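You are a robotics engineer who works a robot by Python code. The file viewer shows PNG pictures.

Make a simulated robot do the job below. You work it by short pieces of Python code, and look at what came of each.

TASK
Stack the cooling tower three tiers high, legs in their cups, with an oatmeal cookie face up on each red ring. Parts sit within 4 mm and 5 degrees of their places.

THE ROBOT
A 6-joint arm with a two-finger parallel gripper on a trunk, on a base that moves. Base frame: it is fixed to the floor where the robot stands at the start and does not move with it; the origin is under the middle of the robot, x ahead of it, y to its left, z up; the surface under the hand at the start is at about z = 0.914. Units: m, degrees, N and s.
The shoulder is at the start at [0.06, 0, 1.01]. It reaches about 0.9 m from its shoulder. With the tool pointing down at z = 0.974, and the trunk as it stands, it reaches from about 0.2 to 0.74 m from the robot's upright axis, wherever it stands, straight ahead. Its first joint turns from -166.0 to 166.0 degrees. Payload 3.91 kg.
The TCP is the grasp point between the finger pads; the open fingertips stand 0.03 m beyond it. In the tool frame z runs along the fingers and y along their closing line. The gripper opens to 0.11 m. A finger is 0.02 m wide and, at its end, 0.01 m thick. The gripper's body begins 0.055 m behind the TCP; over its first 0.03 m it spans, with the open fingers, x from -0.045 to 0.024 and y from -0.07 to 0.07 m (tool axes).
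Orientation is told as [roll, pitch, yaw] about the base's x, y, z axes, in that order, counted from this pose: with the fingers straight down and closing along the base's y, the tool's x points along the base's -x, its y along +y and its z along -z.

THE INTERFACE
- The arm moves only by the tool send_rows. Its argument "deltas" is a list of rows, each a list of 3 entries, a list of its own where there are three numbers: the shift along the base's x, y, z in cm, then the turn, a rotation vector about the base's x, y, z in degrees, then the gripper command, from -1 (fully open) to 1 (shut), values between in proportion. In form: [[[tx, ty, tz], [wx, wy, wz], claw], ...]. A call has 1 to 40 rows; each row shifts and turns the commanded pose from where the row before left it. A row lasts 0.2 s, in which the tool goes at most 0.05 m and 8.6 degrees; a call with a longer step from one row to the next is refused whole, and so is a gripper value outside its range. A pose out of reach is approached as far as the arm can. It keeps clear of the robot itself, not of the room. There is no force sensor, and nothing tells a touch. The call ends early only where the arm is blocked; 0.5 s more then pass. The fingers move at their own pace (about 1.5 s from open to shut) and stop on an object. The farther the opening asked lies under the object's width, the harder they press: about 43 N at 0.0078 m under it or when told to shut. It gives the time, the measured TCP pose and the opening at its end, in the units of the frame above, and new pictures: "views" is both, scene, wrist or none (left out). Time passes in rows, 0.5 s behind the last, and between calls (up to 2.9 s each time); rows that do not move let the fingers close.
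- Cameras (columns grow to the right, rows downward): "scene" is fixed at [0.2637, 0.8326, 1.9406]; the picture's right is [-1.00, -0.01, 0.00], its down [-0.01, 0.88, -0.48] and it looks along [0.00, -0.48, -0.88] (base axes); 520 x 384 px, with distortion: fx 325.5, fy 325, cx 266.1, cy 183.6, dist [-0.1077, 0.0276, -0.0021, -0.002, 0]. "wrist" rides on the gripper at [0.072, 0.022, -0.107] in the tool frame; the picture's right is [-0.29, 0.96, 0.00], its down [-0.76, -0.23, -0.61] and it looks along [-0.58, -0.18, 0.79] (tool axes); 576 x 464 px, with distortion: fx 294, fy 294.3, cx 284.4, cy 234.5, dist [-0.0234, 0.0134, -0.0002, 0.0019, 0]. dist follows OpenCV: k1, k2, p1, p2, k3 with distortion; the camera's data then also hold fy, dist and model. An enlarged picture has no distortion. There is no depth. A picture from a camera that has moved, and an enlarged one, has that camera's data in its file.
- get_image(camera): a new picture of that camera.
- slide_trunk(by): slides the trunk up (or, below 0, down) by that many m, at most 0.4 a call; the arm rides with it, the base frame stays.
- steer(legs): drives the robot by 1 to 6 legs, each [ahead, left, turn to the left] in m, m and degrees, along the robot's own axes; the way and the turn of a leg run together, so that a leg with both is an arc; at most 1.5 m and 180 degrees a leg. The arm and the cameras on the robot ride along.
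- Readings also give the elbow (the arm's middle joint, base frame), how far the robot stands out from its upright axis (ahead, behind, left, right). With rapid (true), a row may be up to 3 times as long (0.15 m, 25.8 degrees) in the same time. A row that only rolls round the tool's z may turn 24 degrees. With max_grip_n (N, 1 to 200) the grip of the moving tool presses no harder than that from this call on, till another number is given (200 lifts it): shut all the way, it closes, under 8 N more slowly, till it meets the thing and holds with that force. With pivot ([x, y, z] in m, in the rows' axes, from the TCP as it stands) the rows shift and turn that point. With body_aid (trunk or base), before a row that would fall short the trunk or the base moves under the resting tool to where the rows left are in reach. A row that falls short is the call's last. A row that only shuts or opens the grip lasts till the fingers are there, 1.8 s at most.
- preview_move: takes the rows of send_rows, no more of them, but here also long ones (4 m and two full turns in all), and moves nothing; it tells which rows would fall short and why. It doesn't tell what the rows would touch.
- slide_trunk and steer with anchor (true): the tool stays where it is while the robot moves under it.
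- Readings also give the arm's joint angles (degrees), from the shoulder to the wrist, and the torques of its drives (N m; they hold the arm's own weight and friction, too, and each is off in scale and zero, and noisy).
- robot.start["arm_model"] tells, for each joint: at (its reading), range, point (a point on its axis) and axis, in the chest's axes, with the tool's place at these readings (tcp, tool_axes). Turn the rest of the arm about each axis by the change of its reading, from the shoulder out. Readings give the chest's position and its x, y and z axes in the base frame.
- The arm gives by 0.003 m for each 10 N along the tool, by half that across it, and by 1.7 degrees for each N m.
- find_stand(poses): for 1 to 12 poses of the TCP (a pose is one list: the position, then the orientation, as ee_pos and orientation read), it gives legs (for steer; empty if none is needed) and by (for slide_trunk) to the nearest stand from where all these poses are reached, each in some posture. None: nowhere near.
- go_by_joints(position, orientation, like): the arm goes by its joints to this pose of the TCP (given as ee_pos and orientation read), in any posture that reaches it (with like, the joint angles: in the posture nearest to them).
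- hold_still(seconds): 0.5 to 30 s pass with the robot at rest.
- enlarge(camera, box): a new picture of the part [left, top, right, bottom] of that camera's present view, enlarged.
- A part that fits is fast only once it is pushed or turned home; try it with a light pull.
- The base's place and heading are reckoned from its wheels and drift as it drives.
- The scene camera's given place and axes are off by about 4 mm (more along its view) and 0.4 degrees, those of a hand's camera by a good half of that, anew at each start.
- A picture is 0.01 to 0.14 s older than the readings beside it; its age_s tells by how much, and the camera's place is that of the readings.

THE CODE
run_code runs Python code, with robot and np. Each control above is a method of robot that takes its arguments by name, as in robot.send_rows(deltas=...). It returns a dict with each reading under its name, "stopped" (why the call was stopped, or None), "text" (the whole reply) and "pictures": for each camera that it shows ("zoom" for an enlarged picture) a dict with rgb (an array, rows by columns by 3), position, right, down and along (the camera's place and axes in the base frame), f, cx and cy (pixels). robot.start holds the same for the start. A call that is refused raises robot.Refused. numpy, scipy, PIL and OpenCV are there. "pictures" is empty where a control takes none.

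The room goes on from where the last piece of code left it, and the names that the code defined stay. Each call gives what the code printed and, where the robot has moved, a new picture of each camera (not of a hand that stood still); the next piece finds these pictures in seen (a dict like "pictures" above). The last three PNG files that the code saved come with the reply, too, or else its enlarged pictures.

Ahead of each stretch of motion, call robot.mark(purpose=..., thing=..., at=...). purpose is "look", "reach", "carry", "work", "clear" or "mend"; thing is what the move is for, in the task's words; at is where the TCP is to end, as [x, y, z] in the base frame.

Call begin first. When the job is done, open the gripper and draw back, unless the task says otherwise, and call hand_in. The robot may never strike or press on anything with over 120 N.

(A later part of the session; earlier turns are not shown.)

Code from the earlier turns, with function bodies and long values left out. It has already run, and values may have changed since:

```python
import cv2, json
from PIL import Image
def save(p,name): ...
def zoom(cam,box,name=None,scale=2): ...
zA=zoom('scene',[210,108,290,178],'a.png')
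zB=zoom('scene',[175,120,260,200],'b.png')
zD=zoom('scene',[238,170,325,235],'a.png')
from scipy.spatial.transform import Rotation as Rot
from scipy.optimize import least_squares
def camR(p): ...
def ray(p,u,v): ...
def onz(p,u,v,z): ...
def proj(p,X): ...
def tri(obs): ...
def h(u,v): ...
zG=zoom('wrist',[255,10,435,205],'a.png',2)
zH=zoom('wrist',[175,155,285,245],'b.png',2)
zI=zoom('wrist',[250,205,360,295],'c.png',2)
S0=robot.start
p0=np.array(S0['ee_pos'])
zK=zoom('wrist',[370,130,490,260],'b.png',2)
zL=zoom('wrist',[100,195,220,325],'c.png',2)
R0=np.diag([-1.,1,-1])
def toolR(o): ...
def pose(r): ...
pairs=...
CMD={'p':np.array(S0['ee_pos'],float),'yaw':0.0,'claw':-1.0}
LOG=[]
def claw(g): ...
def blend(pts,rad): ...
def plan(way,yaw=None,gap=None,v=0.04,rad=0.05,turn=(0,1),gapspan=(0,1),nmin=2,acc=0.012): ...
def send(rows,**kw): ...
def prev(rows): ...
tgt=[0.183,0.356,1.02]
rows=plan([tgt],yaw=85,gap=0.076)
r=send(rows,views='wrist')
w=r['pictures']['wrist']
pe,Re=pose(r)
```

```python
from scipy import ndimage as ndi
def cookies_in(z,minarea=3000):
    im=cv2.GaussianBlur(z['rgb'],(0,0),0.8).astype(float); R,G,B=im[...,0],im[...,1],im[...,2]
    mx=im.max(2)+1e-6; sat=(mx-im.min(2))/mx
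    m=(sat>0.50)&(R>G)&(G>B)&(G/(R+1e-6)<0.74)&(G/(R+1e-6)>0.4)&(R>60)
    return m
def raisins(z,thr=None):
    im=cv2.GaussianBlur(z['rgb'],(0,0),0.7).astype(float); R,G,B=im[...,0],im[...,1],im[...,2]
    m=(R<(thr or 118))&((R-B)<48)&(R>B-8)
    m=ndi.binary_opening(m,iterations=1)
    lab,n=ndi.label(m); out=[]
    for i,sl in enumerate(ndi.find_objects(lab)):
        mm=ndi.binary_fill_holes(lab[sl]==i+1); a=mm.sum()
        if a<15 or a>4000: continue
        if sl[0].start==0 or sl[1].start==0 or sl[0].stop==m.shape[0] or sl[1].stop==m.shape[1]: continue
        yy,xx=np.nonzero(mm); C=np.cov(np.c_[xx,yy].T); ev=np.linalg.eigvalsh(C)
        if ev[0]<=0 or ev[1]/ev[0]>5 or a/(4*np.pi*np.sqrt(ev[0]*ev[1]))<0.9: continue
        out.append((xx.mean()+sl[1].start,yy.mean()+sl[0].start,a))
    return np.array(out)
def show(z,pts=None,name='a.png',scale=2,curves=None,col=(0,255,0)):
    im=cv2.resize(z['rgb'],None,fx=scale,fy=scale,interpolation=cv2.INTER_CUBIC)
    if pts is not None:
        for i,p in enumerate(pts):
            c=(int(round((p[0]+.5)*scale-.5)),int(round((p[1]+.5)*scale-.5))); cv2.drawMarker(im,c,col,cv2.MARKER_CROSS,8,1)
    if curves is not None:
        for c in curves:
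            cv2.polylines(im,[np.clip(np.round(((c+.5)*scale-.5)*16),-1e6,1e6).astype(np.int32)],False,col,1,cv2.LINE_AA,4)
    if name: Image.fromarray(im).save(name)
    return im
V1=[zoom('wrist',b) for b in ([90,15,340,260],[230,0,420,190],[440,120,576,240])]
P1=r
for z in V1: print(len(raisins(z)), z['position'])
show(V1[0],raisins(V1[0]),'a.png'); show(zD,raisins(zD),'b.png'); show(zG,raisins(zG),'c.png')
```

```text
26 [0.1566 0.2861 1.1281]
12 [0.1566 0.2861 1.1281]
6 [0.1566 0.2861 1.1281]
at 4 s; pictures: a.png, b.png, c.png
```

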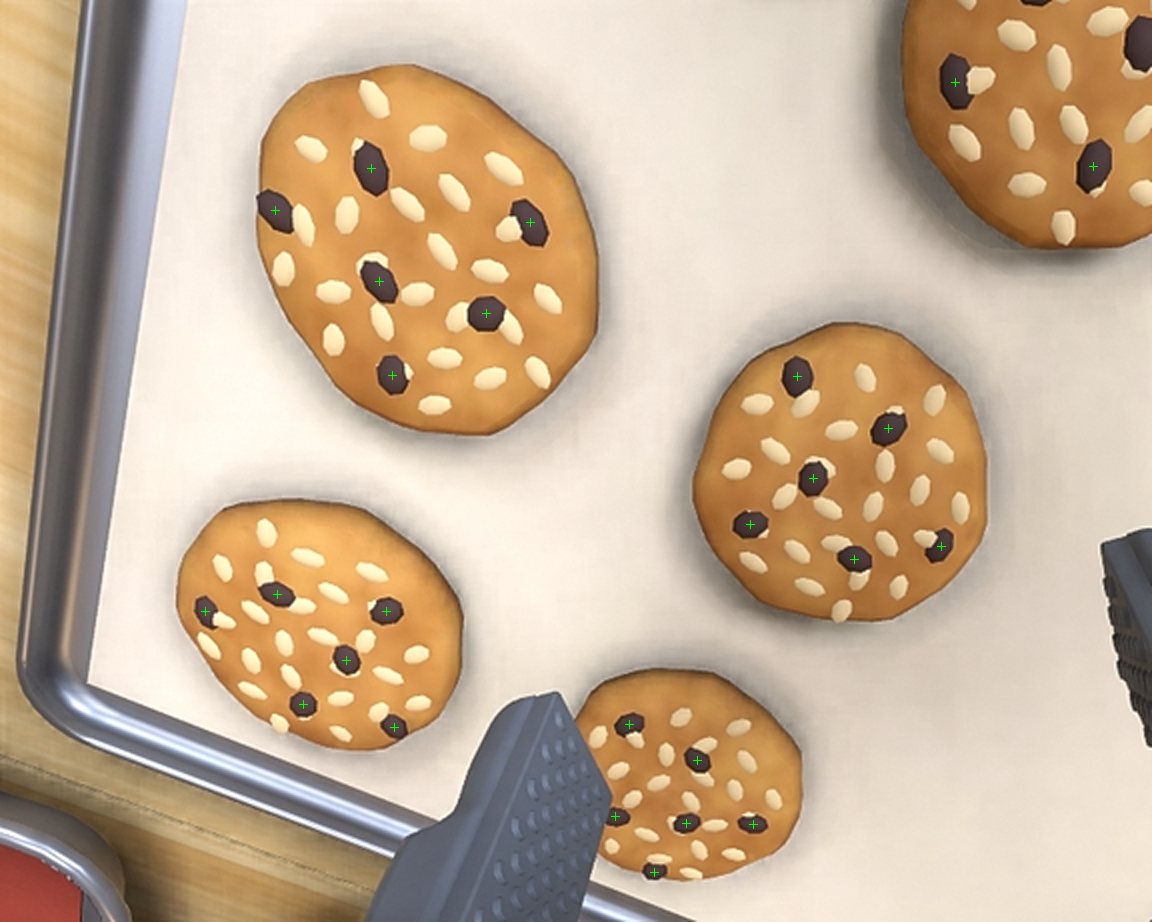

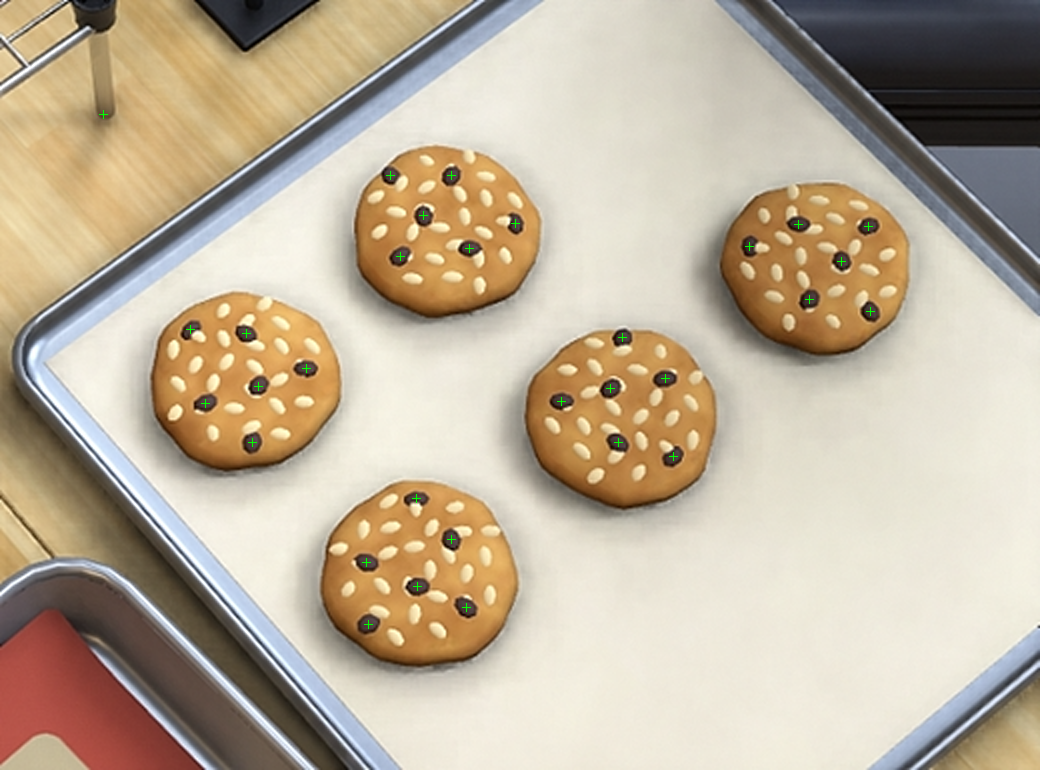

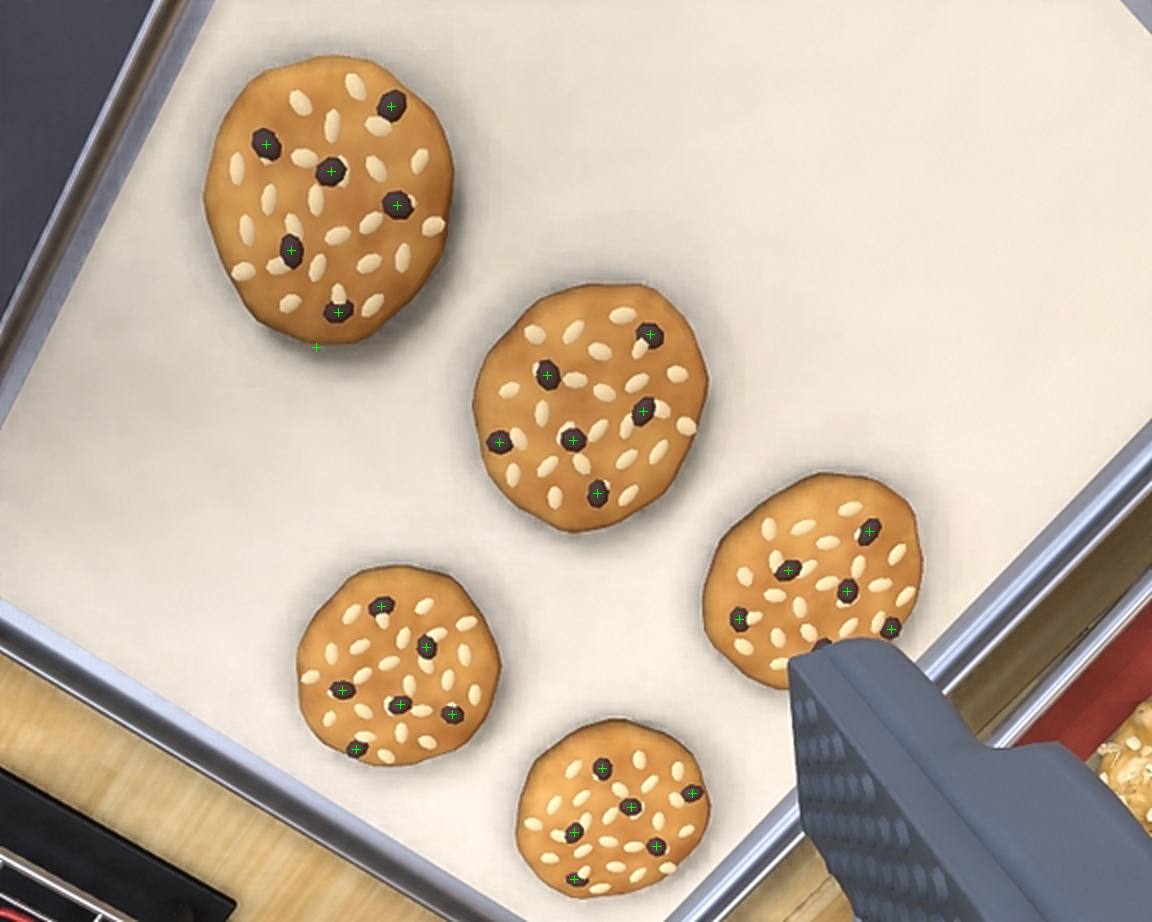

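```python
fR1=zoom('wrist',[335,140,435,220],'a.png',2)
fL1=zoom('wrist',[150,185,250,265],'b.png',2)
zM=zoom('wrist',[0,140,120,240],'c.png',2)
```

```text
at 4 s; pictures: a.png, b.png, c.png
```

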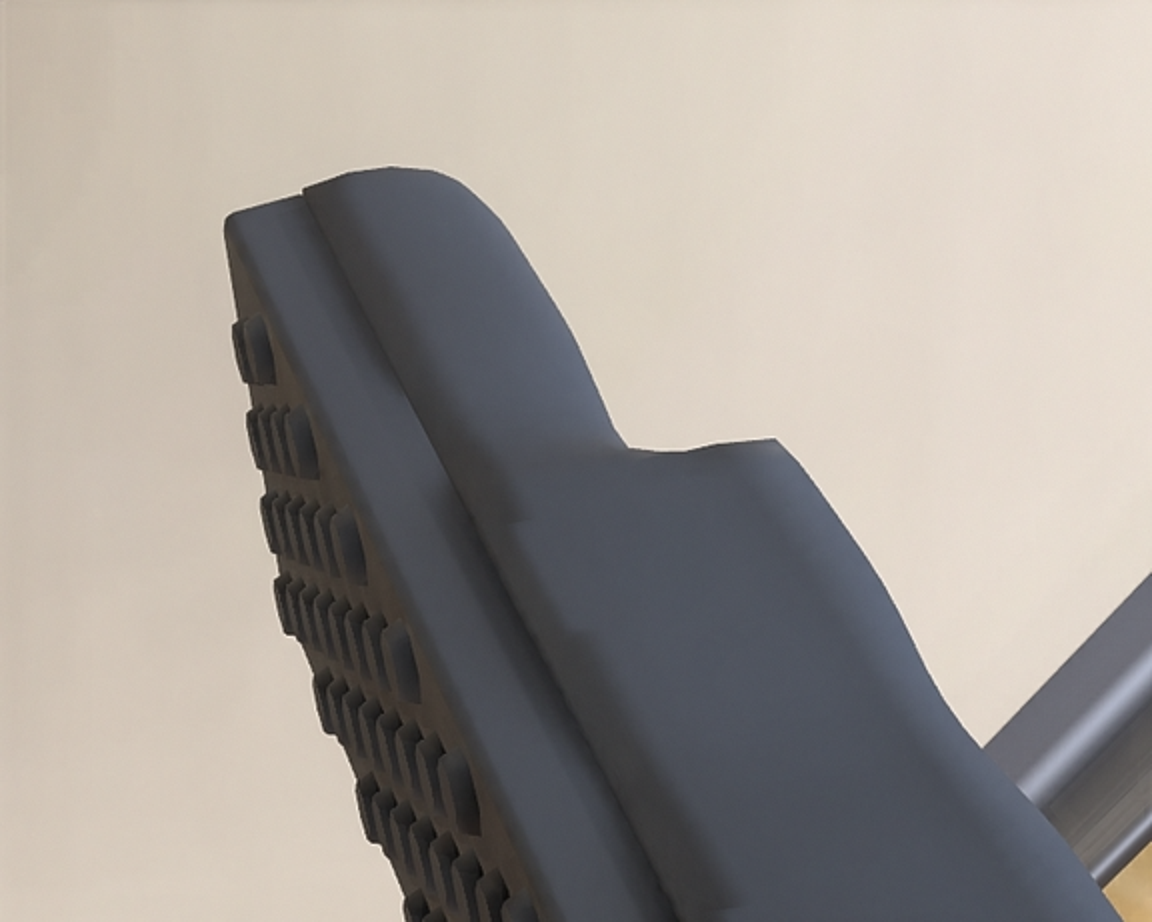

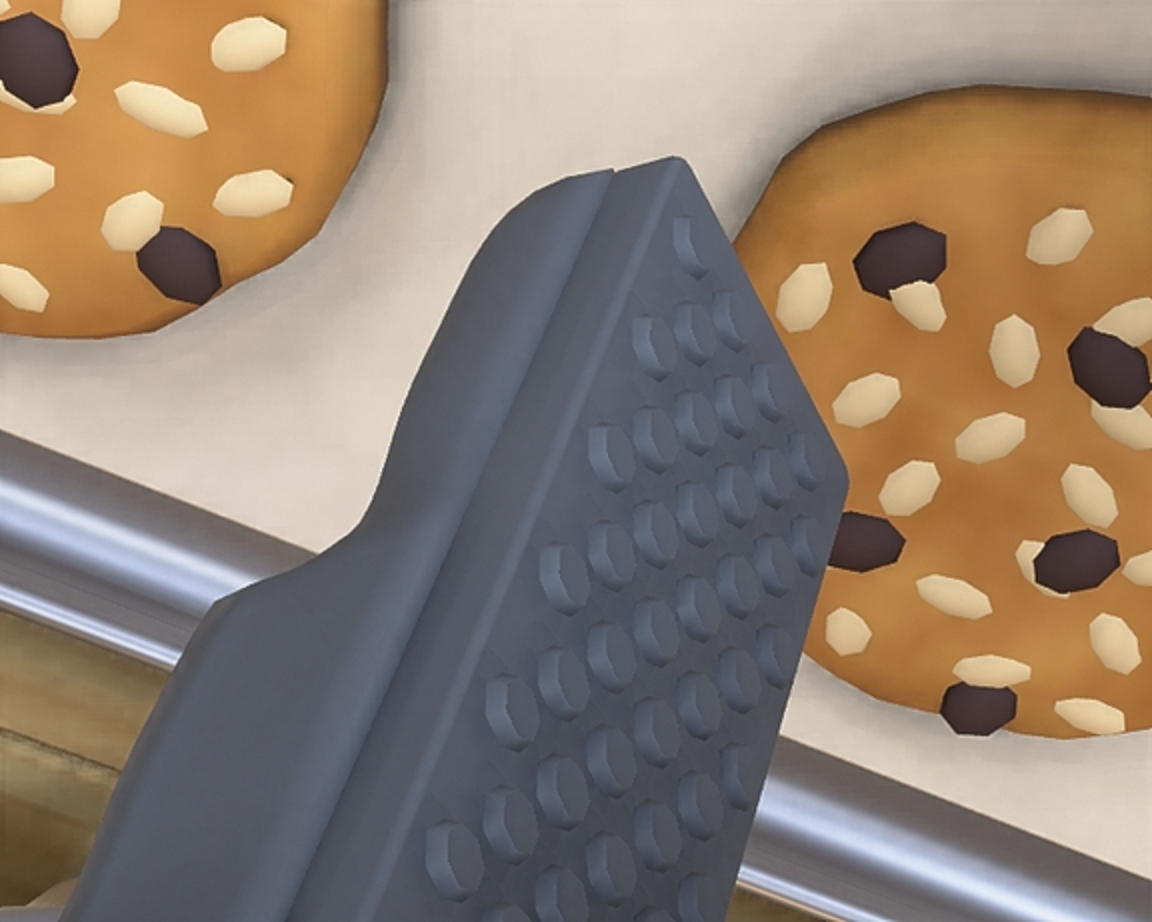

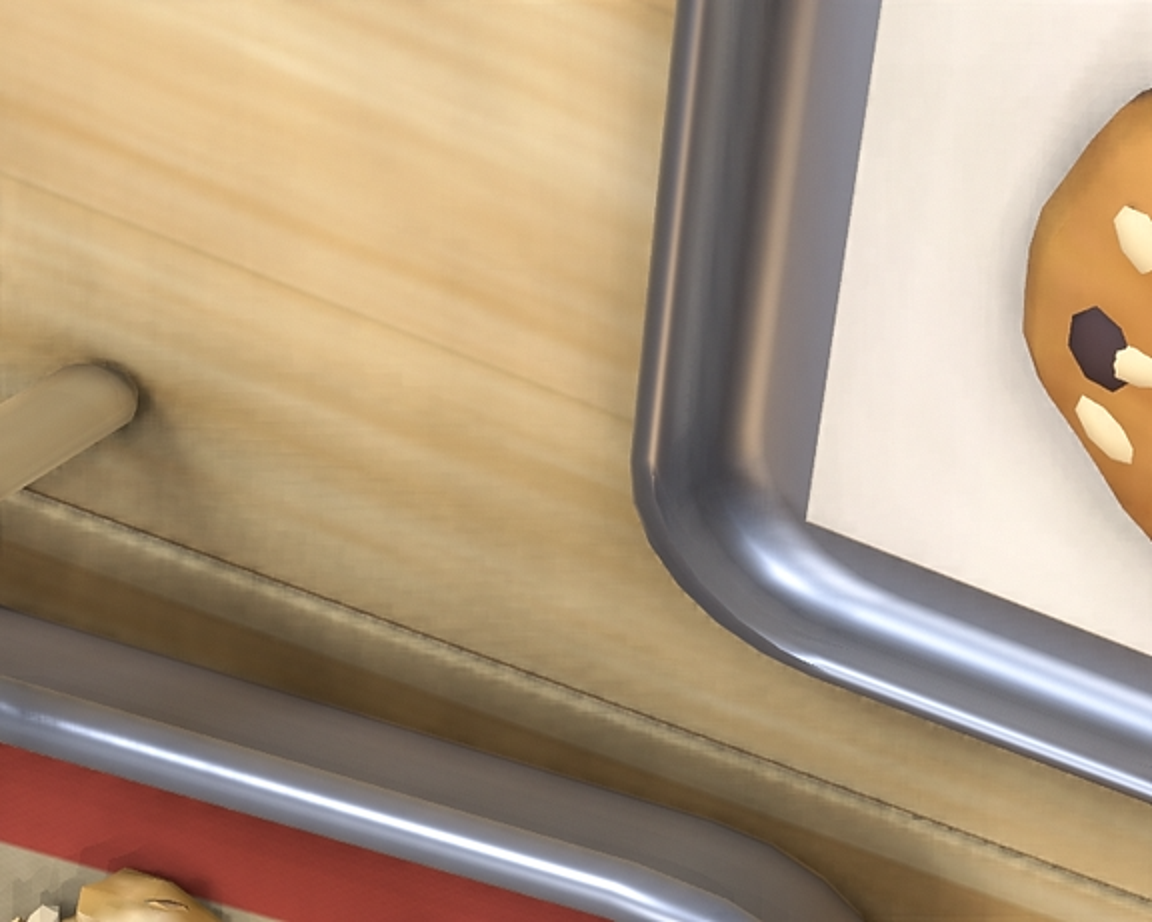

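```python
MT=np.array([0.07125,0.02105,-0.1059]); 
def orth(R):
    U,S,Vt=np.linalg.svd(R); return U@Vt
MR=orth(np.array([[-0.2912,-0.7596,-0.5815],[0.9566,-0.2304,-0.178],[0.0013,-0.6082,0.7938]]))
CAL={'w':np.zeros(6),'s':np.zeros(6),'stop':{}}
def rv(v): return Rot.from_rotvec(v).as_matrix()
def campose(z,sid,cal=None):
    cal=cal or CAL
    R=z.get('_R')
    if R is None: R=z['_R']=camR(z)
    t=np.array(z['position'],float)
    c=cal['s'] if sid=='s' else cal['w']
    t=t+R@c[:3]; R=R@rv(c[3:])
    n=cal['stop'].get(sid)
    if n is not None: t=t+n[:3]; R=rv(n[3:])@R
    return t,R
def fix(z,sid,cal=None):
    t,R=campose(z,sid,cal); q={k:v for k,v in z.items() if k!='_R'}; q.update(position=t,right=R[:,0],down=R[:,1],along=R[:,2]); return q
def toolcam(z,cal=None):
    c=(cal or CAL)['w']; R=MR@rv(c[3:]); q={k:v for k,v in z.items() if k!='_R'}
    q.update(position=MT+MR@c[:3],right=R[:,0],down=R[:,1],along=R[:,2]); return q
def toolpose(z,sid,cal=None):
    t,R=campose(z,sid,cal); c=(cal or CAL)['w']; Rm=MR@rv(c[3:]); tm=MT+MR@c[:3]
    Rt=R@Rm.T; return t-Rt@tm,Rt
PTS={}; OBS=[]   # (name,z,sid,u,v,sigma_m)
FING=[(zK,h(294,138),1,1,.11),(zK,h(314,398),-1,1,.11),(zL,h(724,78),1,-1,.11),(zL,h(838,258),-1,-1,.11),
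      (fR1,h(224,216),1,1,.076),(fL1,h(680,153),1,-1,.076),(fL1,h(851,478),-1,-1,.076)]
def BA(verbose=True):
    from scipy.sparse import lil_matrix
    names=sorted({o[0] for o in OBS}); stops=sorted({o[2] for o in OBS if o[2]!='s'})
    x0=np.r_[CAL['w'],CAL['s'],CAL.get('fing',[0.01,0.0007,0.03]),np.concatenate([CAL['stop'].get(s,np.zeros(6)) for s in stops]),np.concatenate([PTS[n] for n in names])]
    o1=15;o2=o1+6*len(stops); ni={n:i for i,n in enumerate(names)}
    groups={}
    for o in OBS: groups.setdefault(id(o[1]),[]).append(o)
    G=[(g[0][1],g[0][2],np.array([ni[o[0]] for o in g]),np.array([[(o[3]-o[1]['cx'])/o[1]['f'],(o[4]-o[1]['cy'])/o[1]['f']] for o in g]),np.array([o[5] for o in g])) for g in groups.values()]
    def unpack(x): return {'w':x[:6],'s':x[6:12],'fing':x[12:15],'stop':{s:x[o1+6*i:o1+6*i+6] for i,s in enumerate(stops)}},x[o2:].reshape(-1,3)
    def f(x):
        cal,P=unpack(x); res=[]
        for z,sid,idx,xy,sg in G:
            t,R=campose(z,sid,cal); c=(P[idx]-t)@R
            e=((c[:,:2]/c[:,2:]-xy)*c[:,2:]/sg[:,None]).ravel(); res.append(np.sign(e)*np.sqrt(8*(np.sqrt(1+e*e/4)-1)))
        c=cal['w']; Rm=MR@rv(c[3:]); tm=MT+MR@c[:3]; fw,fe,fz=cal['fing']
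        for z,uv,sx,sy,g in FING:
            q=(np.array([sx*fw,sy*(g/2+fe),fz])-tm)@Rm
            res.append((q[:2]/q[2]-[(uv[0]-z['cx'])/z['f'],(uv[1]-z['cy'])/z['f']])*q[2]/0.00025)
        res.append((cal['fing']-[0.01,0.0007,0.03])/[0.0005,0.0005,0.0006])
        res.append(c/np.r_[[.0025]*3,[np.radians(.25)]*3]); res.append(cal['s']/np.r_[.004,.004,.007,[np.radians(.4)]*3])
        for s in stops: res.append(cal['stop'][s]/np.r_[[.0005]*3,[np.radians(.1)]*3])
        return np.concatenate(res)
    sol=least_squares(f,x0,x_scale=1e-3,method='lm' if len(x0)<700 else 'trf',max_nfev=20000 if len(x0)<700 else 15)
    cal,P=unpack(sol.x); CAL['w']=cal['w'];CAL['s']=cal['s'];CAL['fing']=cal['fing'];CAL['stop'].update(cal['stop'])
    for n in names: PTS[n]=P[ni[n]].copy()
    cov=np.linalg.pinv(sol.jac.T@sol.jac); sd=np.sqrt(np.diag(cov))
    CAL['sd']={n:sd[o2+3*i:o2+3*i+3] for n,i in ni.items()}
    if verbose:
        print('rms',np.sqrt(np.mean(sol.fun**2)),'n',len(sol.fun))
        print('wrist dt(tool) mm',MR@CAL['w'][:3]*1000,'dr',np.degrees(CAL['w'][3:]),'sd',sd[:3]*1000,np.degrees(sd[3:6]))
        print('scene',CAL['s'][:3]*1000,np.degrees(CAL['s'][3:]),'fing',CAL['fing'])
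        for s in stops: print(s,np.round(CAL['stop'][s][:3]*1000,2),np.round(np.degrees(CAL['stop'][s][3:]),2))
    return sol
def assoc(z,sid,names,tol=0.004,sig=0.0003,det=None):
    det=raisins(z) if det is None else det; q=fix(z,sid); n=0
    if len(det)==0: return 0
    for nm in names:
        uv=proj(q,PTS[nm])[0]; d=np.linalg.norm(det[:,:2]-uv,axis=1); i=d.argmin(); dist=(PTS[nm]-q['position'])@q['along']
        if dist>0 and d[i]*dist/z['f']<tol and not any(o[0]==nm and o[2]==sid for o in OBS):
            OBS.append((nm,z,sid,det[i,0],det[i,1],sig)); n+=1
    return n
cn=['c5']*6+['c4']*6+['c1']*6+['c2']*6+['c3']*5
dD=raisins(zD); dG=raisins(zG)
def near(det,uv): return det[np.linalg.norm(det[:,:2]-uv,axis=1).argmin(),:2]
for i,(a,b) in enumerate(pairs):
    nm=f'{cn[i]}_{i%6}'; a=near(dD,h(*a)); b=near(dG,h(*b))
    PTS[nm]=tri([(zD,*a),(zG,*b)])[0]; OBS.append((nm,zD,'s',*a,0.0003)); OBS.append((nm,zG,0,*b,0.0003))
def manual(nm,obs,sig=0.0004):
    PTS[nm]=tri([(fix(z,sid),*uv) for z,sid,uv in obs])[0]
    for z,sid,uv in obs: OBS.append((nm,z,sid,*uv,sig))
manual('paper0',[(zD,'s',h(47,360)),(zI,0,h(1068,113)),(zM,1,h(806,520))])
manual('cupA_a',[(zA,'s',h(618,619)),(zH,0,h(881,651))])
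manual('cupA_b',[(zA,'s',h(819,481)),(zH,0,h(283,329))])
manual('cupB_b',[(zB,'s',h(790,474)),(zI,0,h(481,463))])
manual('plate_a',[(zA,'s',h(612,725)),(zH,0,h(1015,474))],0.0007)
manual('plate_b',[(zA,'s',h(862,551)),(zH,0,h(303,70))],0.0007)
sol=BA()
rn=[n for n in PTS if n[0]=='c' and n[1].isdigit()]
for z in V1: print(assoc(z,1,rn,tol=0.006))
sol=BA()
for n in sorted(PTS): print(n,PTS[n],CAL['sd'][n]*1000)
```

```text
rms 0.4243327363235629 n 183
wrist dt(tool) mm [3.0407 2.0125 0.5976] dr [-0.048   0.1271 -0.5971] sd [0.5424 0.6012 1.0444] [0.1794 0.1785 0.0973]
scene [ 0.2144 -1.3746  0.3294] [0.1433 0.119  0.2327] fing [0.0097 0.0006 0.03  ]
0 [0.02 0.06 0.02] [ 0.01 -0.01  0.02]
1 [-0.02 -0.04 -0.03] [-0.01  0.01 -0.  ]
25
3
0
rms 0.406345245650294 n 239
wrist dt(tool) mm [2.8046 1.83   0.5994] dr [ 0.0328  0.1618 -0.5904] sd [0.4558 0.5275 0.9758] [0.1416 0.151  0.0933]
scene [ 0.5546 -1.8442  4.9203] [0.1477 0.1525 0.2059] fing [0.0097 0.0006 0.03  ]
0 [0.06 0.01 0.19] [ 0.02 -0.03  0.04]
1 [-0.06  0.03 -0.18] [-0.03  0.01 -0.02]
c1_0 [0.2397 0.2901 0.9297] [0.7874 0.6502 1.6481]
c1_1 [0.2497 0.2753 0.928 ] [0.8283 0.6657 1.6796]
c1_2 [0.2313 0.2762 0.9293] [0.7744 0.6475 1.6771]
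c1_3 [0.2123 0.2918 0.9283] [0.7157 0.6299 1.656 ]
c1_4 [0.2261 0.3008 0.9294] [0.7443 0.6408 1.6326]
c1_5 [0.2467 0.3033 0.929 ] [0.7996 0.6605 1.6308]
c2_0 [0.2882 0.3465 0.9297] [0.9064 0.7506 1.5999]
c2_1 [0.2743 0.3405 0.9291] [0.8649 0.726  1.599 ]
c2_2 [0.2896 0.3641 0.9282] [0.907  0.7846 1.5963]
c2_3 [0.3034 0.352  0.9294] [0.954  0.7788 1.6066]
c2_4 [0.2919 0.3295 0.9296] [0.925  0.7318 1.6146]
c2_5 [0.3085 0.3274 0.9282] [0.9816 0.7541 1.6328]
c3_0 [0.2422 0.4091 0.9295] [0.7739 0.8363 1.5449]
c3_1 [0.2284 0.4151 0.9291] [0.7442 0.8412 1.5384]
c3_2 [0.2324 0.3947 0.9296] [0.7468 0.7918 1.5448]
c3_3 [0.2422 0.3815 0.9287] [0.7691 0.7703 1.5586]
c3_4 [0.2561 0.42   0.9284] [0.8129 0.8789 1.5543]
c4_0 [0.1855 0.3466 0.9294] [0.6465 0.6614 1.5665]
c4_1 [0.1815 0.3294 0.9281] [0.6417 0.6362 1.5937]
c4_2 [0.1696 0.3433 0.9292] [0.624 0.649 1.57 ]
c4_3 [0.168  0.3679 0.9284] [0.6272 0.6936 1.5472]
c4_4 [0.1839 0.3639 0.9294] [0.6459 0.6918 1.5491]
c4_5 [0.1999 0.3505 0.929 ] [0.6723 0.6764 1.5661]
c5_0 [0.1159 0.3046 0.9295] [0.6027 0.6    1.6352]
c5_1 [0.1071 0.2925 0.9289] [0.6173 0.6517 1.7875]
c5_2 [0.1082 0.3204 0.9282] [0.6065 0.6115 1.6048]
c5_3 [0.1261 0.3171 0.929 ] [0.5986 0.6076 1.6121]
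c5_4 [0.128  0.292  0.9294] [0.603  0.5979 1.6691]
c5_5 [0.1429 0.2989 0.9282] [0.6052 0.6007 1.6558]
cupA_a [0.2917 0.2094 0.9598] [1.0564 0.865  1.8408]
cupA_b [0.2257 0.1547 0.96  ] [0.9315 1.0809 2.0167]
cupB_b [0.3365 0.2472 0.9875] [1.1757 0.7977 1.6959]
paper0 [0.3508 0.334  0.9202] [1.1563 0.8468 1.7278]
plate_a [0.294  0.2255 0.9188] [1.1905 1.0992 2.3731]
plate_b [0.2097 0.1549 0.9182] [1.0154 1.5084 2.8413]
at 4 s; pictures: none, as the robot has not moved
```

```python
def rays(q,uv):
    uv=np.atleast_2d(uv); d=np.c_[(uv[:,0]-q['cx'])/q['f'],(uv[:,1]-q['cy'])/q['f'],np.ones(len(uv))]@camR(q).T
    return np.array(q['position'],float),d
def onzs(q,uv,z):
    o,d=rays(q,uv); return o+d*((z-o[2])/d[:,2])[:,None]
def sample(img,uv): return ndi.map_coordinates(img,[uv[...,1],uv[...,0]],order=1,mode='constant',cval=np.nan)
def outline(q,c,z,n=72):
    im=q['rgb'].astype(float); sat=(im[...,0]-im[...,2])/(im[...,0]+20)
    th=np.linspace(0,2*np.pi,n,endpoint=False); rr=np.linspace(0.021,0.036,151); out=[]
    for t in th:
        X=np.c_[c[0]+rr*np.cos(t),c[1]+rr*np.sin(t),np.full(len(rr),z)]; s=sample(sat,proj(q,X))
        if np.isnan(s).any(): out.append([np.nan]*2); continue
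        k=np.nonzero(s>0.35)[0]
        out.append(X[k[-1],:2] if len(k) and k[-1]<150 else [np.nan]*2)
    return np.array(out)
def circfit(P):
    P=P[~np.isnan(P[:,0])]
    s=least_squares(lambda x:np.linalg.norm(P-x[:2],axis=1)-x[2],[*P.mean(0),0.028],loss='soft_l1',f_scale=0.001); return s.x,np.std(s.fun)
for c,views in (('c4',[(zD,'s'),(zG,0),(V1[0],1)]),('c1',[(zD,'s'),(zG,0),(V1[0],1)]),('c2',[(zD,'s'),(zG,0),(V1[0],1)]),('c5',[(zD,'s'),(zG,0)])):
    m=np.mean([PTS[f'{c}_{i}'] for i in range(6)],axis=0); print(c,'raisin mean',m)
    for z,sid in views:
        q=fix(z,sid)
        print('  ',sid,[ (np.round(circfit(outline(q,m,zz))[0]*1000,1)) for zz in (0.921,0.924)])
```

```text
c4 raisin mean [0.1814 0.3503 0.9289]
   s [array([181.8, 351.9,  28.2]), array([182. , 353.3,  28.2])]
   0 [array([182.4, 352.7,  28.1]), array([181.6, 352.3,  27.9])]
   1 [array([182.2, 353.2,  28.4]), array([181.8, 352.2,  28. ])]
c1 raisin mean [0.2343 0.2896 0.929 ]
   s [array([233. , 290.8,  28.3]), array([233.1, 292.4,  28.2])]
   0 [array([233.9, 291.3,  28.3]), array([232.7, 291.5,  28. ])]
   1 [array([233.9, 291.4,  28.4]), array([232.8, 291.3,  28. ])]
c2 raisin mean [0.2927 0.3433 0.929 ]
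   s [array([292.7, 340.7,  28.2]), array([292.6, 342.1,  28.2])]
   0 [array([293.7, 341.4,  28.4]), array([292. , 341.1,  28.2])]
   1 [array([294.1, 341.9,  28.8]), array([292. , 341.1,  28.4])]
c5 raisin mean [0.1214 0.3042 0.9289]
   s [array([122.2, 301.9,  28.3]), array([122.6, 303.4,  28.3])]
   0 [array([122.7, 302.5,  28. ]), array([122.4, 302.5,  27.8])]
at 4 s; pictures: none, as the robot has not moved
```

```python
print(toolpose(zG,0)[0]-S0['ee_pos'], toolpose(V1[0],1)[0]-CMD['p'])
off=toolpose(V1[0],1)[0]-CMD['p']
tgt=np.array([0.182,0.3526,0.968])-np.array([0.0005,-0.0006,0.001])
r=send(plan([tgt],gap=0.072),views='wrist')
V2=[zoom('wrist',b) for b in ([160,70,420,280],[0,20,260,240])]
print([assoc(z,2,rn,tol=0.005) for z in V2])
sol=BA()
for n in ('c4_0','c4_1','c4_3','paper0','plate_a'): print(n,PTS[n],CAL['sd'][n]*1000)
tp,tR=toolpose(V2[0],2); print(tp,tp-CMD['p'],Rot.from_matrix(tR@R0.T).as_euler('xyz',degrees=True))
show(V2[0],raisins(V2[0]),'a.png')
```

```text
[ 0.0002 -0.0001  0.0002] [ 0.0006 -0.0012  0.0017]
n 4 t 5.2 stop None ee [0.1813, 0.3527, 0.9687] [0.1, 0.3, 84.9] gap 0.0719 err mm [-0.2 -0.5  1.7] j [-71.0, 19.5, 0.0, 99.5, 0.0, 61.3, -13.9] tq [0.21, -10.58, -0.46, -5.66, 0.02, 0.0, 0.1] chest z 1.0109
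[3, 9]
rms 0.40186331893459354 n 269
wrist dt(tool) mm [2.5623 1.7974 0.7553] dr [ 0.0765  0.1478 -0.6002] sd [0.4363 0.5107 0.9557] [0.1327 0.145  0.0922]
scene [ 0.7382 -1.8177  6.4117] [0.1686 0.1606 0.1968] fing [0.0097 0.0005 0.0299]
0 [ 0.01 -0.12  0.2 ] [-0.02 -0.03  0.04]
1 [-0.26 -0.31 -0.05] [-0.06  0.03 -0.02]
2 [ 0.26  0.47 -0.14] [ 0.03  0.   -0.01]
c4_0 [0.1853 0.3461 0.9296] [0.5134 0.5726 1.3538]
c4_1 [0.1812 0.329  0.9283] [0.5117 0.5514 1.3807]
c4_3 [0.1678 0.3674 0.9285] [0.4941 0.5986 1.3328]
paper0 [0.3504 0.3336 0.9203] [0.9678 0.7608 1.5077]
plate_a [0.2936 0.2252 0.919 ] [1.0682 1.0291 2.2094]
[0.1809 0.3512 0.97  ] [-0.0006 -0.002   0.003 ] [ 0.1482  0.2759 84.933 ]
at 5 s; pictures: scene, wrist, a.png
```

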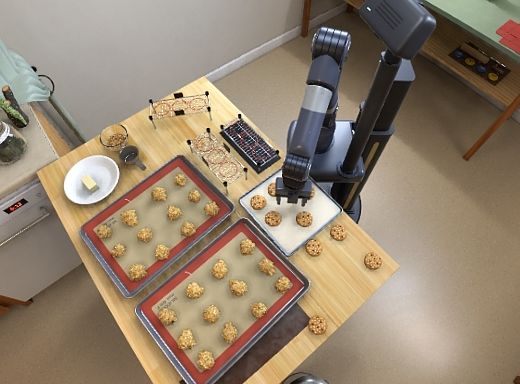

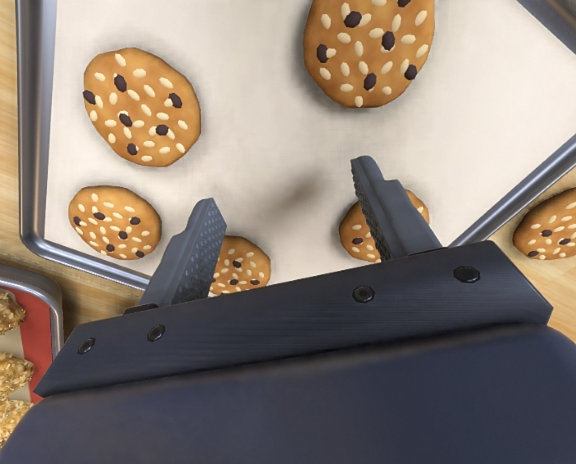

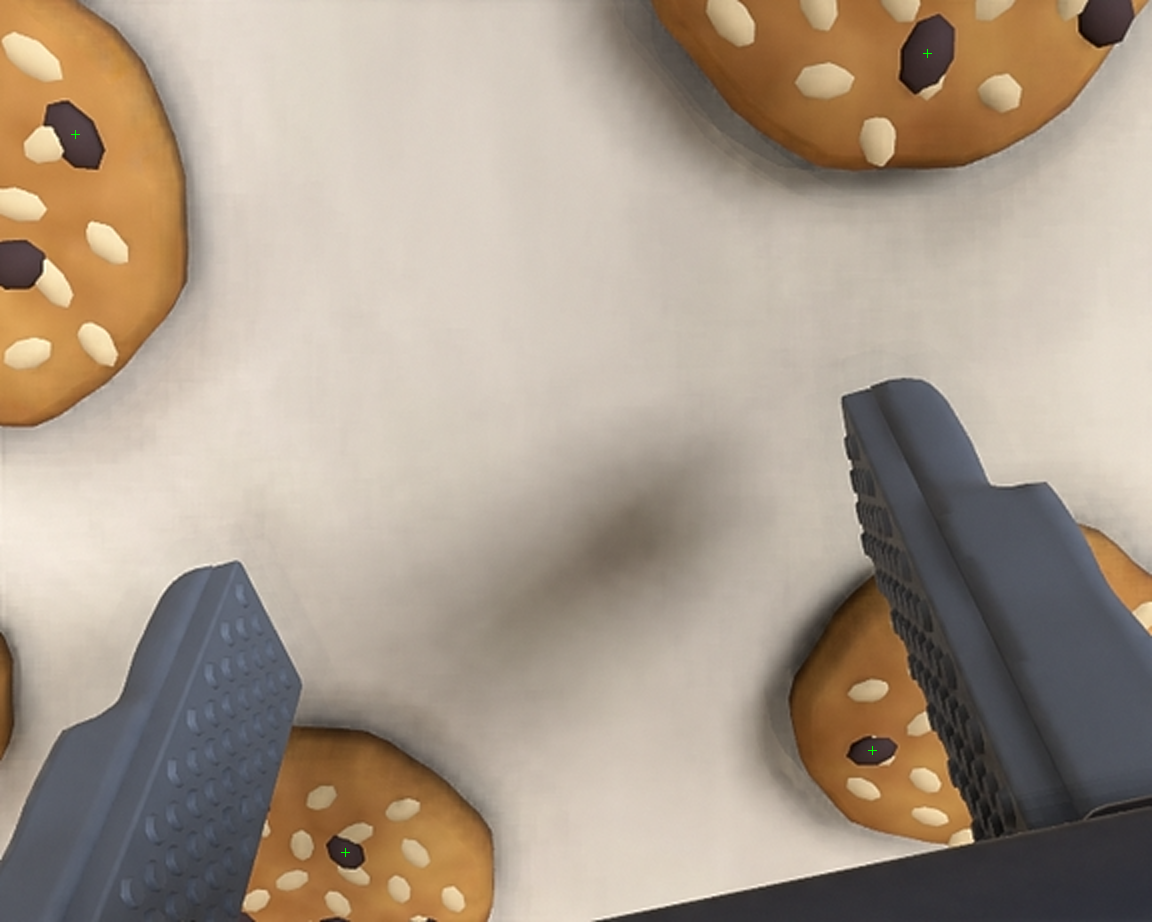

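```python
zD2=zoom('scene',[243,180,330,250],'a.png')
V2b=zoom('wrist',[320,170,450,280],'b.png')
V2c=zoom('wrist',[290,0,450,120])
print(assoc(V2c,2,rn,tol=0.003))
q=fix(zD2,'s'); d=raisins(zD2); X=onzs(q,d[:,:2],0.929)
for x in X:
    dd=[np.linalg.norm(PTS[n][:2]-x[:2]) for n in rn]; print(x,rn[int(np.argmin(dd))],round(min(dd)*1000,1))
zall=zoom('scene',[130,70,410,350],'c.png')
```

```text
4
[0.2496 0.2753 0.929 ] c1_1 0.4
[0.2393 0.2893 0.929 ] c1_0 0.3
[0.2464 0.303  0.929 ] c1_5 0.1
[0.3082 0.3274 0.929 ] c2_5 0.4
[0.2916 0.3286 0.929 ] c2_4 0.5
[0.2741 0.34   0.929 ] c2_1 0.1
[0.2878 0.3458 0.929 ] c2_0 0.3
[0.3031 0.3512 0.929 ] c2_3 0.3
[0.2893 0.3638 0.929 ] c2_2 0.2
[0.1362 0.3805 0.929 ] c4_3 34.2
[0.2419 0.3811 0.929 ] c3_3 0.1
[0.232  0.3939 0.929 ] c3_2 0.3
[0.1242 0.394  0.929 ] c4_3 51.0
[0.14   0.3972 0.929 ] c4_3 40.8
[0.2562 0.401  0.929 ] c3_0 16.2
[0.1546 0.4012 0.929 ] c4_3 36.3
[0.2418 0.4082 0.929 ] c3_0 0.4
[0.2281 0.4144 0.929 ] c3_1 0.2
[0.1386 0.4145 0.929 ] c4_3 55.4
[0.2556 0.4197 0.929 ] c3_4 0.3
[0.1229 0.419  0.929 ] c4_3 68.4
[0.1344 0.4348 0.929 ] c4_3 75.1
[0.1047 0.4817 0.929 ] c4_3 130.5
[0.1116 0.4974 0.929 ] c4_3 141.6
[0.0955 0.4971 0.929 ] c4_3 148.5
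[0.1266 0.4987 0.929 ] c3_1 131.9
[0.3024 0.5069 0.929 ] c3_4 99.1
at 5 s; pictures: a.png, b.png, c.png
```

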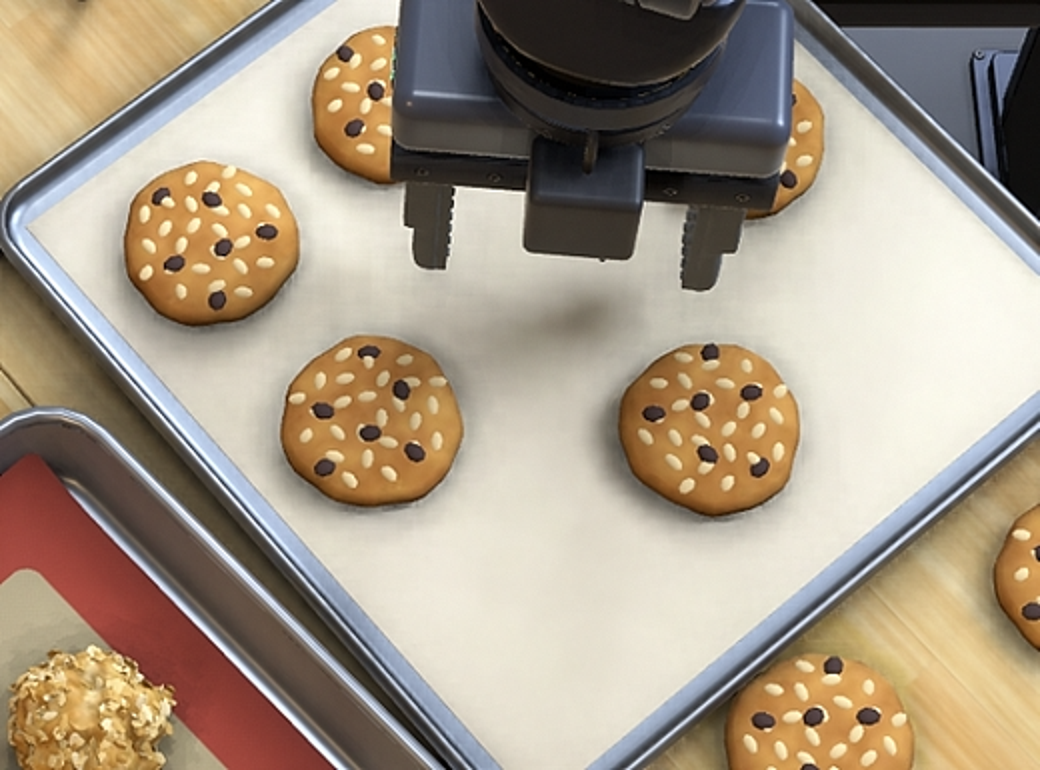

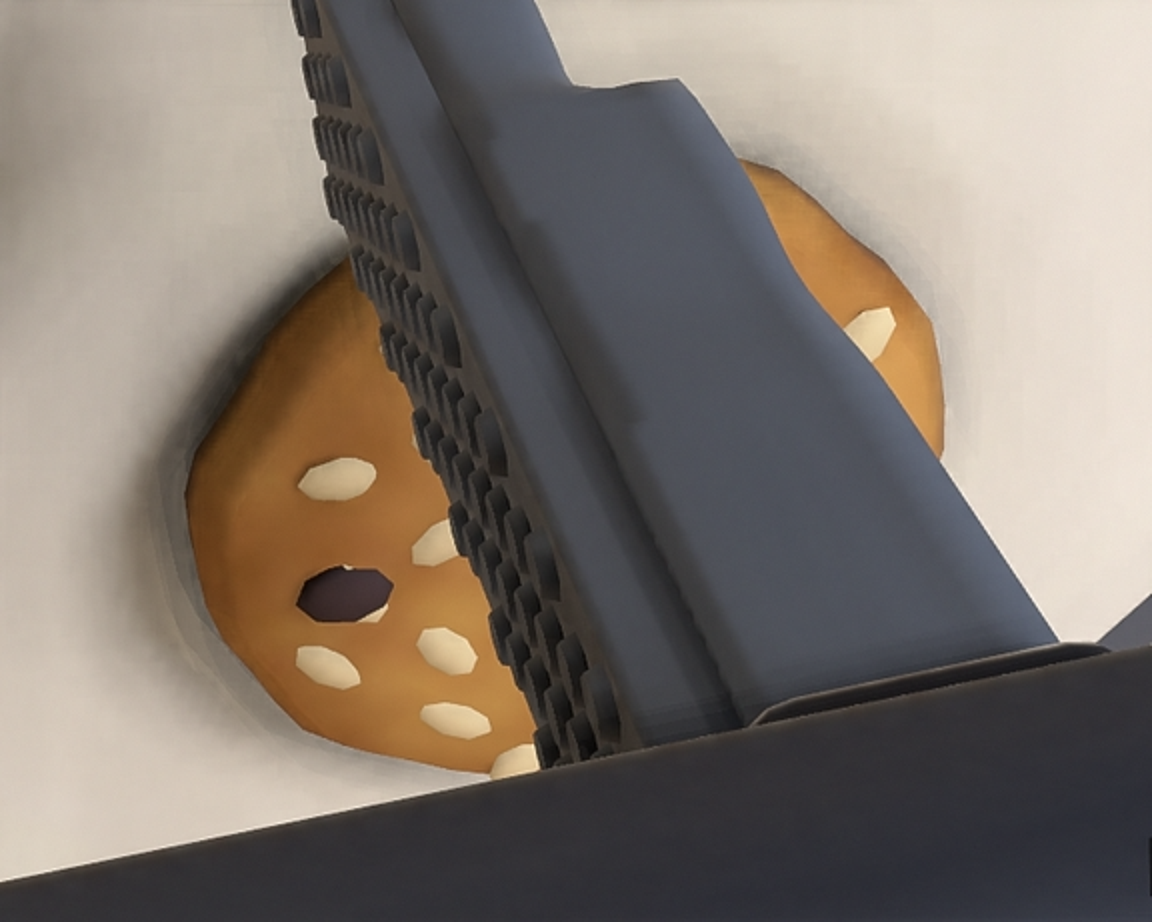

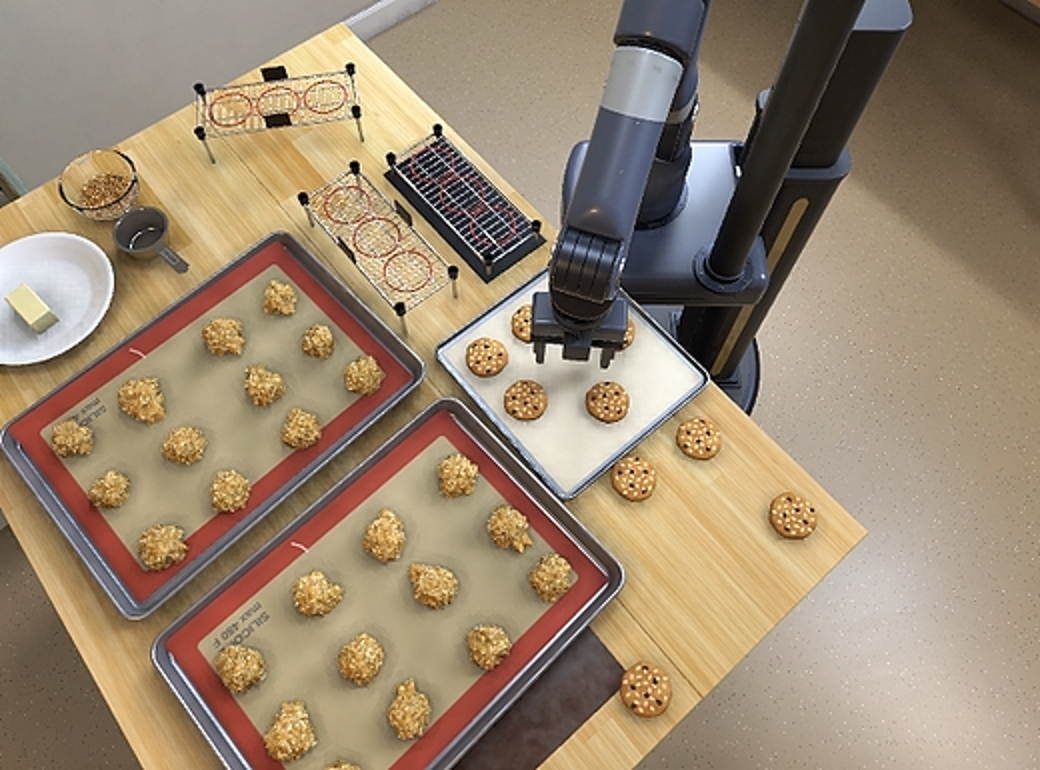

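```python
sol=BA(False)
def rig2(A,B):
    a=A-A.mean(0);b=B-B.mean(0); th=np.arctan2((a[:,0]*b[:,1]-a[:,1]*b[:,0]).sum(),(a*b).sum()); R=r2(th); return th,B.mean(0)-R@A.mean(0)
def r2(t): return np.array([[np.cos(t),-np.sin(t)],[np.sin(t),np.cos(t)]])
TPL=np.array([PTS[f'c4_{i}'] for i in range(6)]); TPL[:,:2]-=[0.1817,0.3521]; TPL[:,2]-=TPL[:,2].mean()
def match(P,guess=None,tol=0.002,gr=0.02):
    best=None
    for i in range(len(P)):
        for j in range(len(P)):
            if i==j: continue
            dp=np.linalg.norm(P[i]-P[j])
            if dp>0.05: continue
            for a in range(6):
                for b in range(a+1,6):
                    if abs(np.linalg.norm(TPL[a,:2]-TPL[b,:2])-dp)>tol: continue
                    th,t=rig2(TPL[[a,b],:2],P[[i,j]])
                    if guess is not None and np.linalg.norm(t-guess[:2])>gr: continue
                    Q=TPL[:,:2]@r2(th).T+t; D=np.linalg.norm(Q[:,None]-P[None],axis=2); m=D.min(1); sc=np.minimum(m,tol).sum()
                    if best is None or sc<best[0]: best=(sc,[(k,int(D[k].argmin())) for k in range(6) if m[k]<tol])
    if best is None: return None
    k=[x[0] for x in best[1]]; i=[x[1] for x in best[1]]; th,t=rig2(TPL[k,:2],P[i]); return th,t,k,i
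acc=[];offs=[]
for c,views in (('c4',[(zD,'s'),(zG,0),(V1[0],1)]),('c1',[(zD,'s'),(zG,0),(V1[0],1)]),('c2',[(zD,'s'),(zG,0),(V1[0],1)]),('c5',[(zD,'s'),(zG,0)])):
    P=np.array([PTS[f'{c}_{i}'] for i in range(6)]); th,t,k,i=match(P[:,:2])
    cen=np.mean([circfit(outline(fix(z,sid),t,0.9232))[0][:2] for z,sid in views],axis=0)
    loc=np.c_[(P[i,:2]-cen)@r2(th),P[i,2]-P[:,2].mean()]; acc.append(loc); print(c,len(k),np.degrees(th),cen,cen-t)
acc=np.array(acc); print(acc.std(0)*1000); TPL=acc.mean(0); print(TPL)
def findcookie(z,sid,guess,zr=0.929,q=None,gr=0.02,freez=False,det=None):
    q=q or fix(z,sid); d=raisins(z) if det is None else det; X=onzs(q,d[:,:2],zr); sel=np.linalg.norm(X[:,:2]-np.array(guess)[:2],axis=1)<0.05; d=d[sel];X=X[sel]
    m=match(X[:,:2],np.array(guess),gr=gr,tol=0.0025)
    if m is None: return None
    th,t,k,i=m
    def f(x):
        W=np.c_[TPL[k,:2]@r2(x[2]).T+x[:2],(x[3] if freez else zr)+TPL[k,2]]
        dist=np.linalg.norm(W[0]-q['position'])
        return np.r_[((proj(q,W)-d[i,:2])*dist/q['f']).ravel(),1e-4*(x[3]-zr)]
    s=least_squares(f,[*t,th,zr],x_scale=[1e-3,1e-3,.02,1e-3])
    return dict(c=np.round(s.x[:2],4),th=round(float(np.degrees(s.x[2])),1),zr=round(float(s.x[3]),4),n=len(k),rms=round(float(np.std(s.fun)*1000),2))
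c=findcookie(zD2,'s',[0.137,0.403]); print(c)
def curoff(z,sid): return toolpose(z,sid)[0]-CMD['p']
off=curoff(V2[0],2); print('off',off)
tgt=np.r_[c['c'],0.969]-off
robot.mark(purpose='reach',thing='oatmeal cookie',at=[*map(float,c['c']),0.951])
mid=(CMD['p']+tgt)/2+[0,0,0.008]
r=send(plan([mid,tgt]),views='wrist')
V3=[zoom('wrist',b) for b in ([190,110,390,270],[0,0,260,220])]
print(findcookie(V3[0],3,c['c'])); print(findcookie(V3[0],3,c['c'],freez=True))
show(V3[0],raisins(V3[0]),'a.png')
```

```text
c4 6 3.84007704386427e-16 [0.1817 0.3521] [-0. -0.]
c1 6 46.979721737068395 [0.2328 0.2912] [ 0.0001 -0.    ]
c2 6 -172.19111611069513 [0.2922 0.3409] [0.0002 0.0004]
c5 6 -141.02563544456612 [0.1223 0.3022] [0.0001 0.0006]
[[0.2211 0.1332 0.0853]
 [0.2387 0.1953 0.1106]
 [0.2308 0.1253 0.0732]
 [0.2043 0.256  0.0436]
 [0.2121 0.1413 0.0428]
 [0.1877 0.1732 0.0165]]
[[ 0.0036 -0.0058  0.0006]
 [-0.0003 -0.023  -0.0008]
 [-0.0122 -0.0091  0.0003]
 [-0.0138  0.0156 -0.0006]
 [ 0.0022  0.0115  0.0005]
 [ 0.0181 -0.0018  0.0001]]
{'c': array([0.1365, 0.4031]), 'th': -0.3, 'zr': 0.929, 'n': 6, 'rms': 0.05}
off [-0.0006 -0.002   0.003 ]
n 5 t 6.6 stop None ee [0.1386, 0.4038, 0.9675] [0.0, 0.0, 85.0] gap 0.0719 err mm [ 1.5 -1.3  1.5] j [-79.0, 24.7, 0.0, 92.5, -0.1, 62.7, -5.8] tq [0.58, -12.05, -0.2, -6.07, 0.08, 0.0, 0.06] chest z 1.0106
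{'c': array([0.1282, 0.4131]), 'th': -0.6, 'zr': 0.929, 'n': 6, 'rms': 0.05}
{'c': array([0.1283, 0.4135]), 'th': -0.6, 'zr': 0.9284, 'n': 6, 'rms': 0.03}
at 7 s; pictures: scene, wrist, a.png
```

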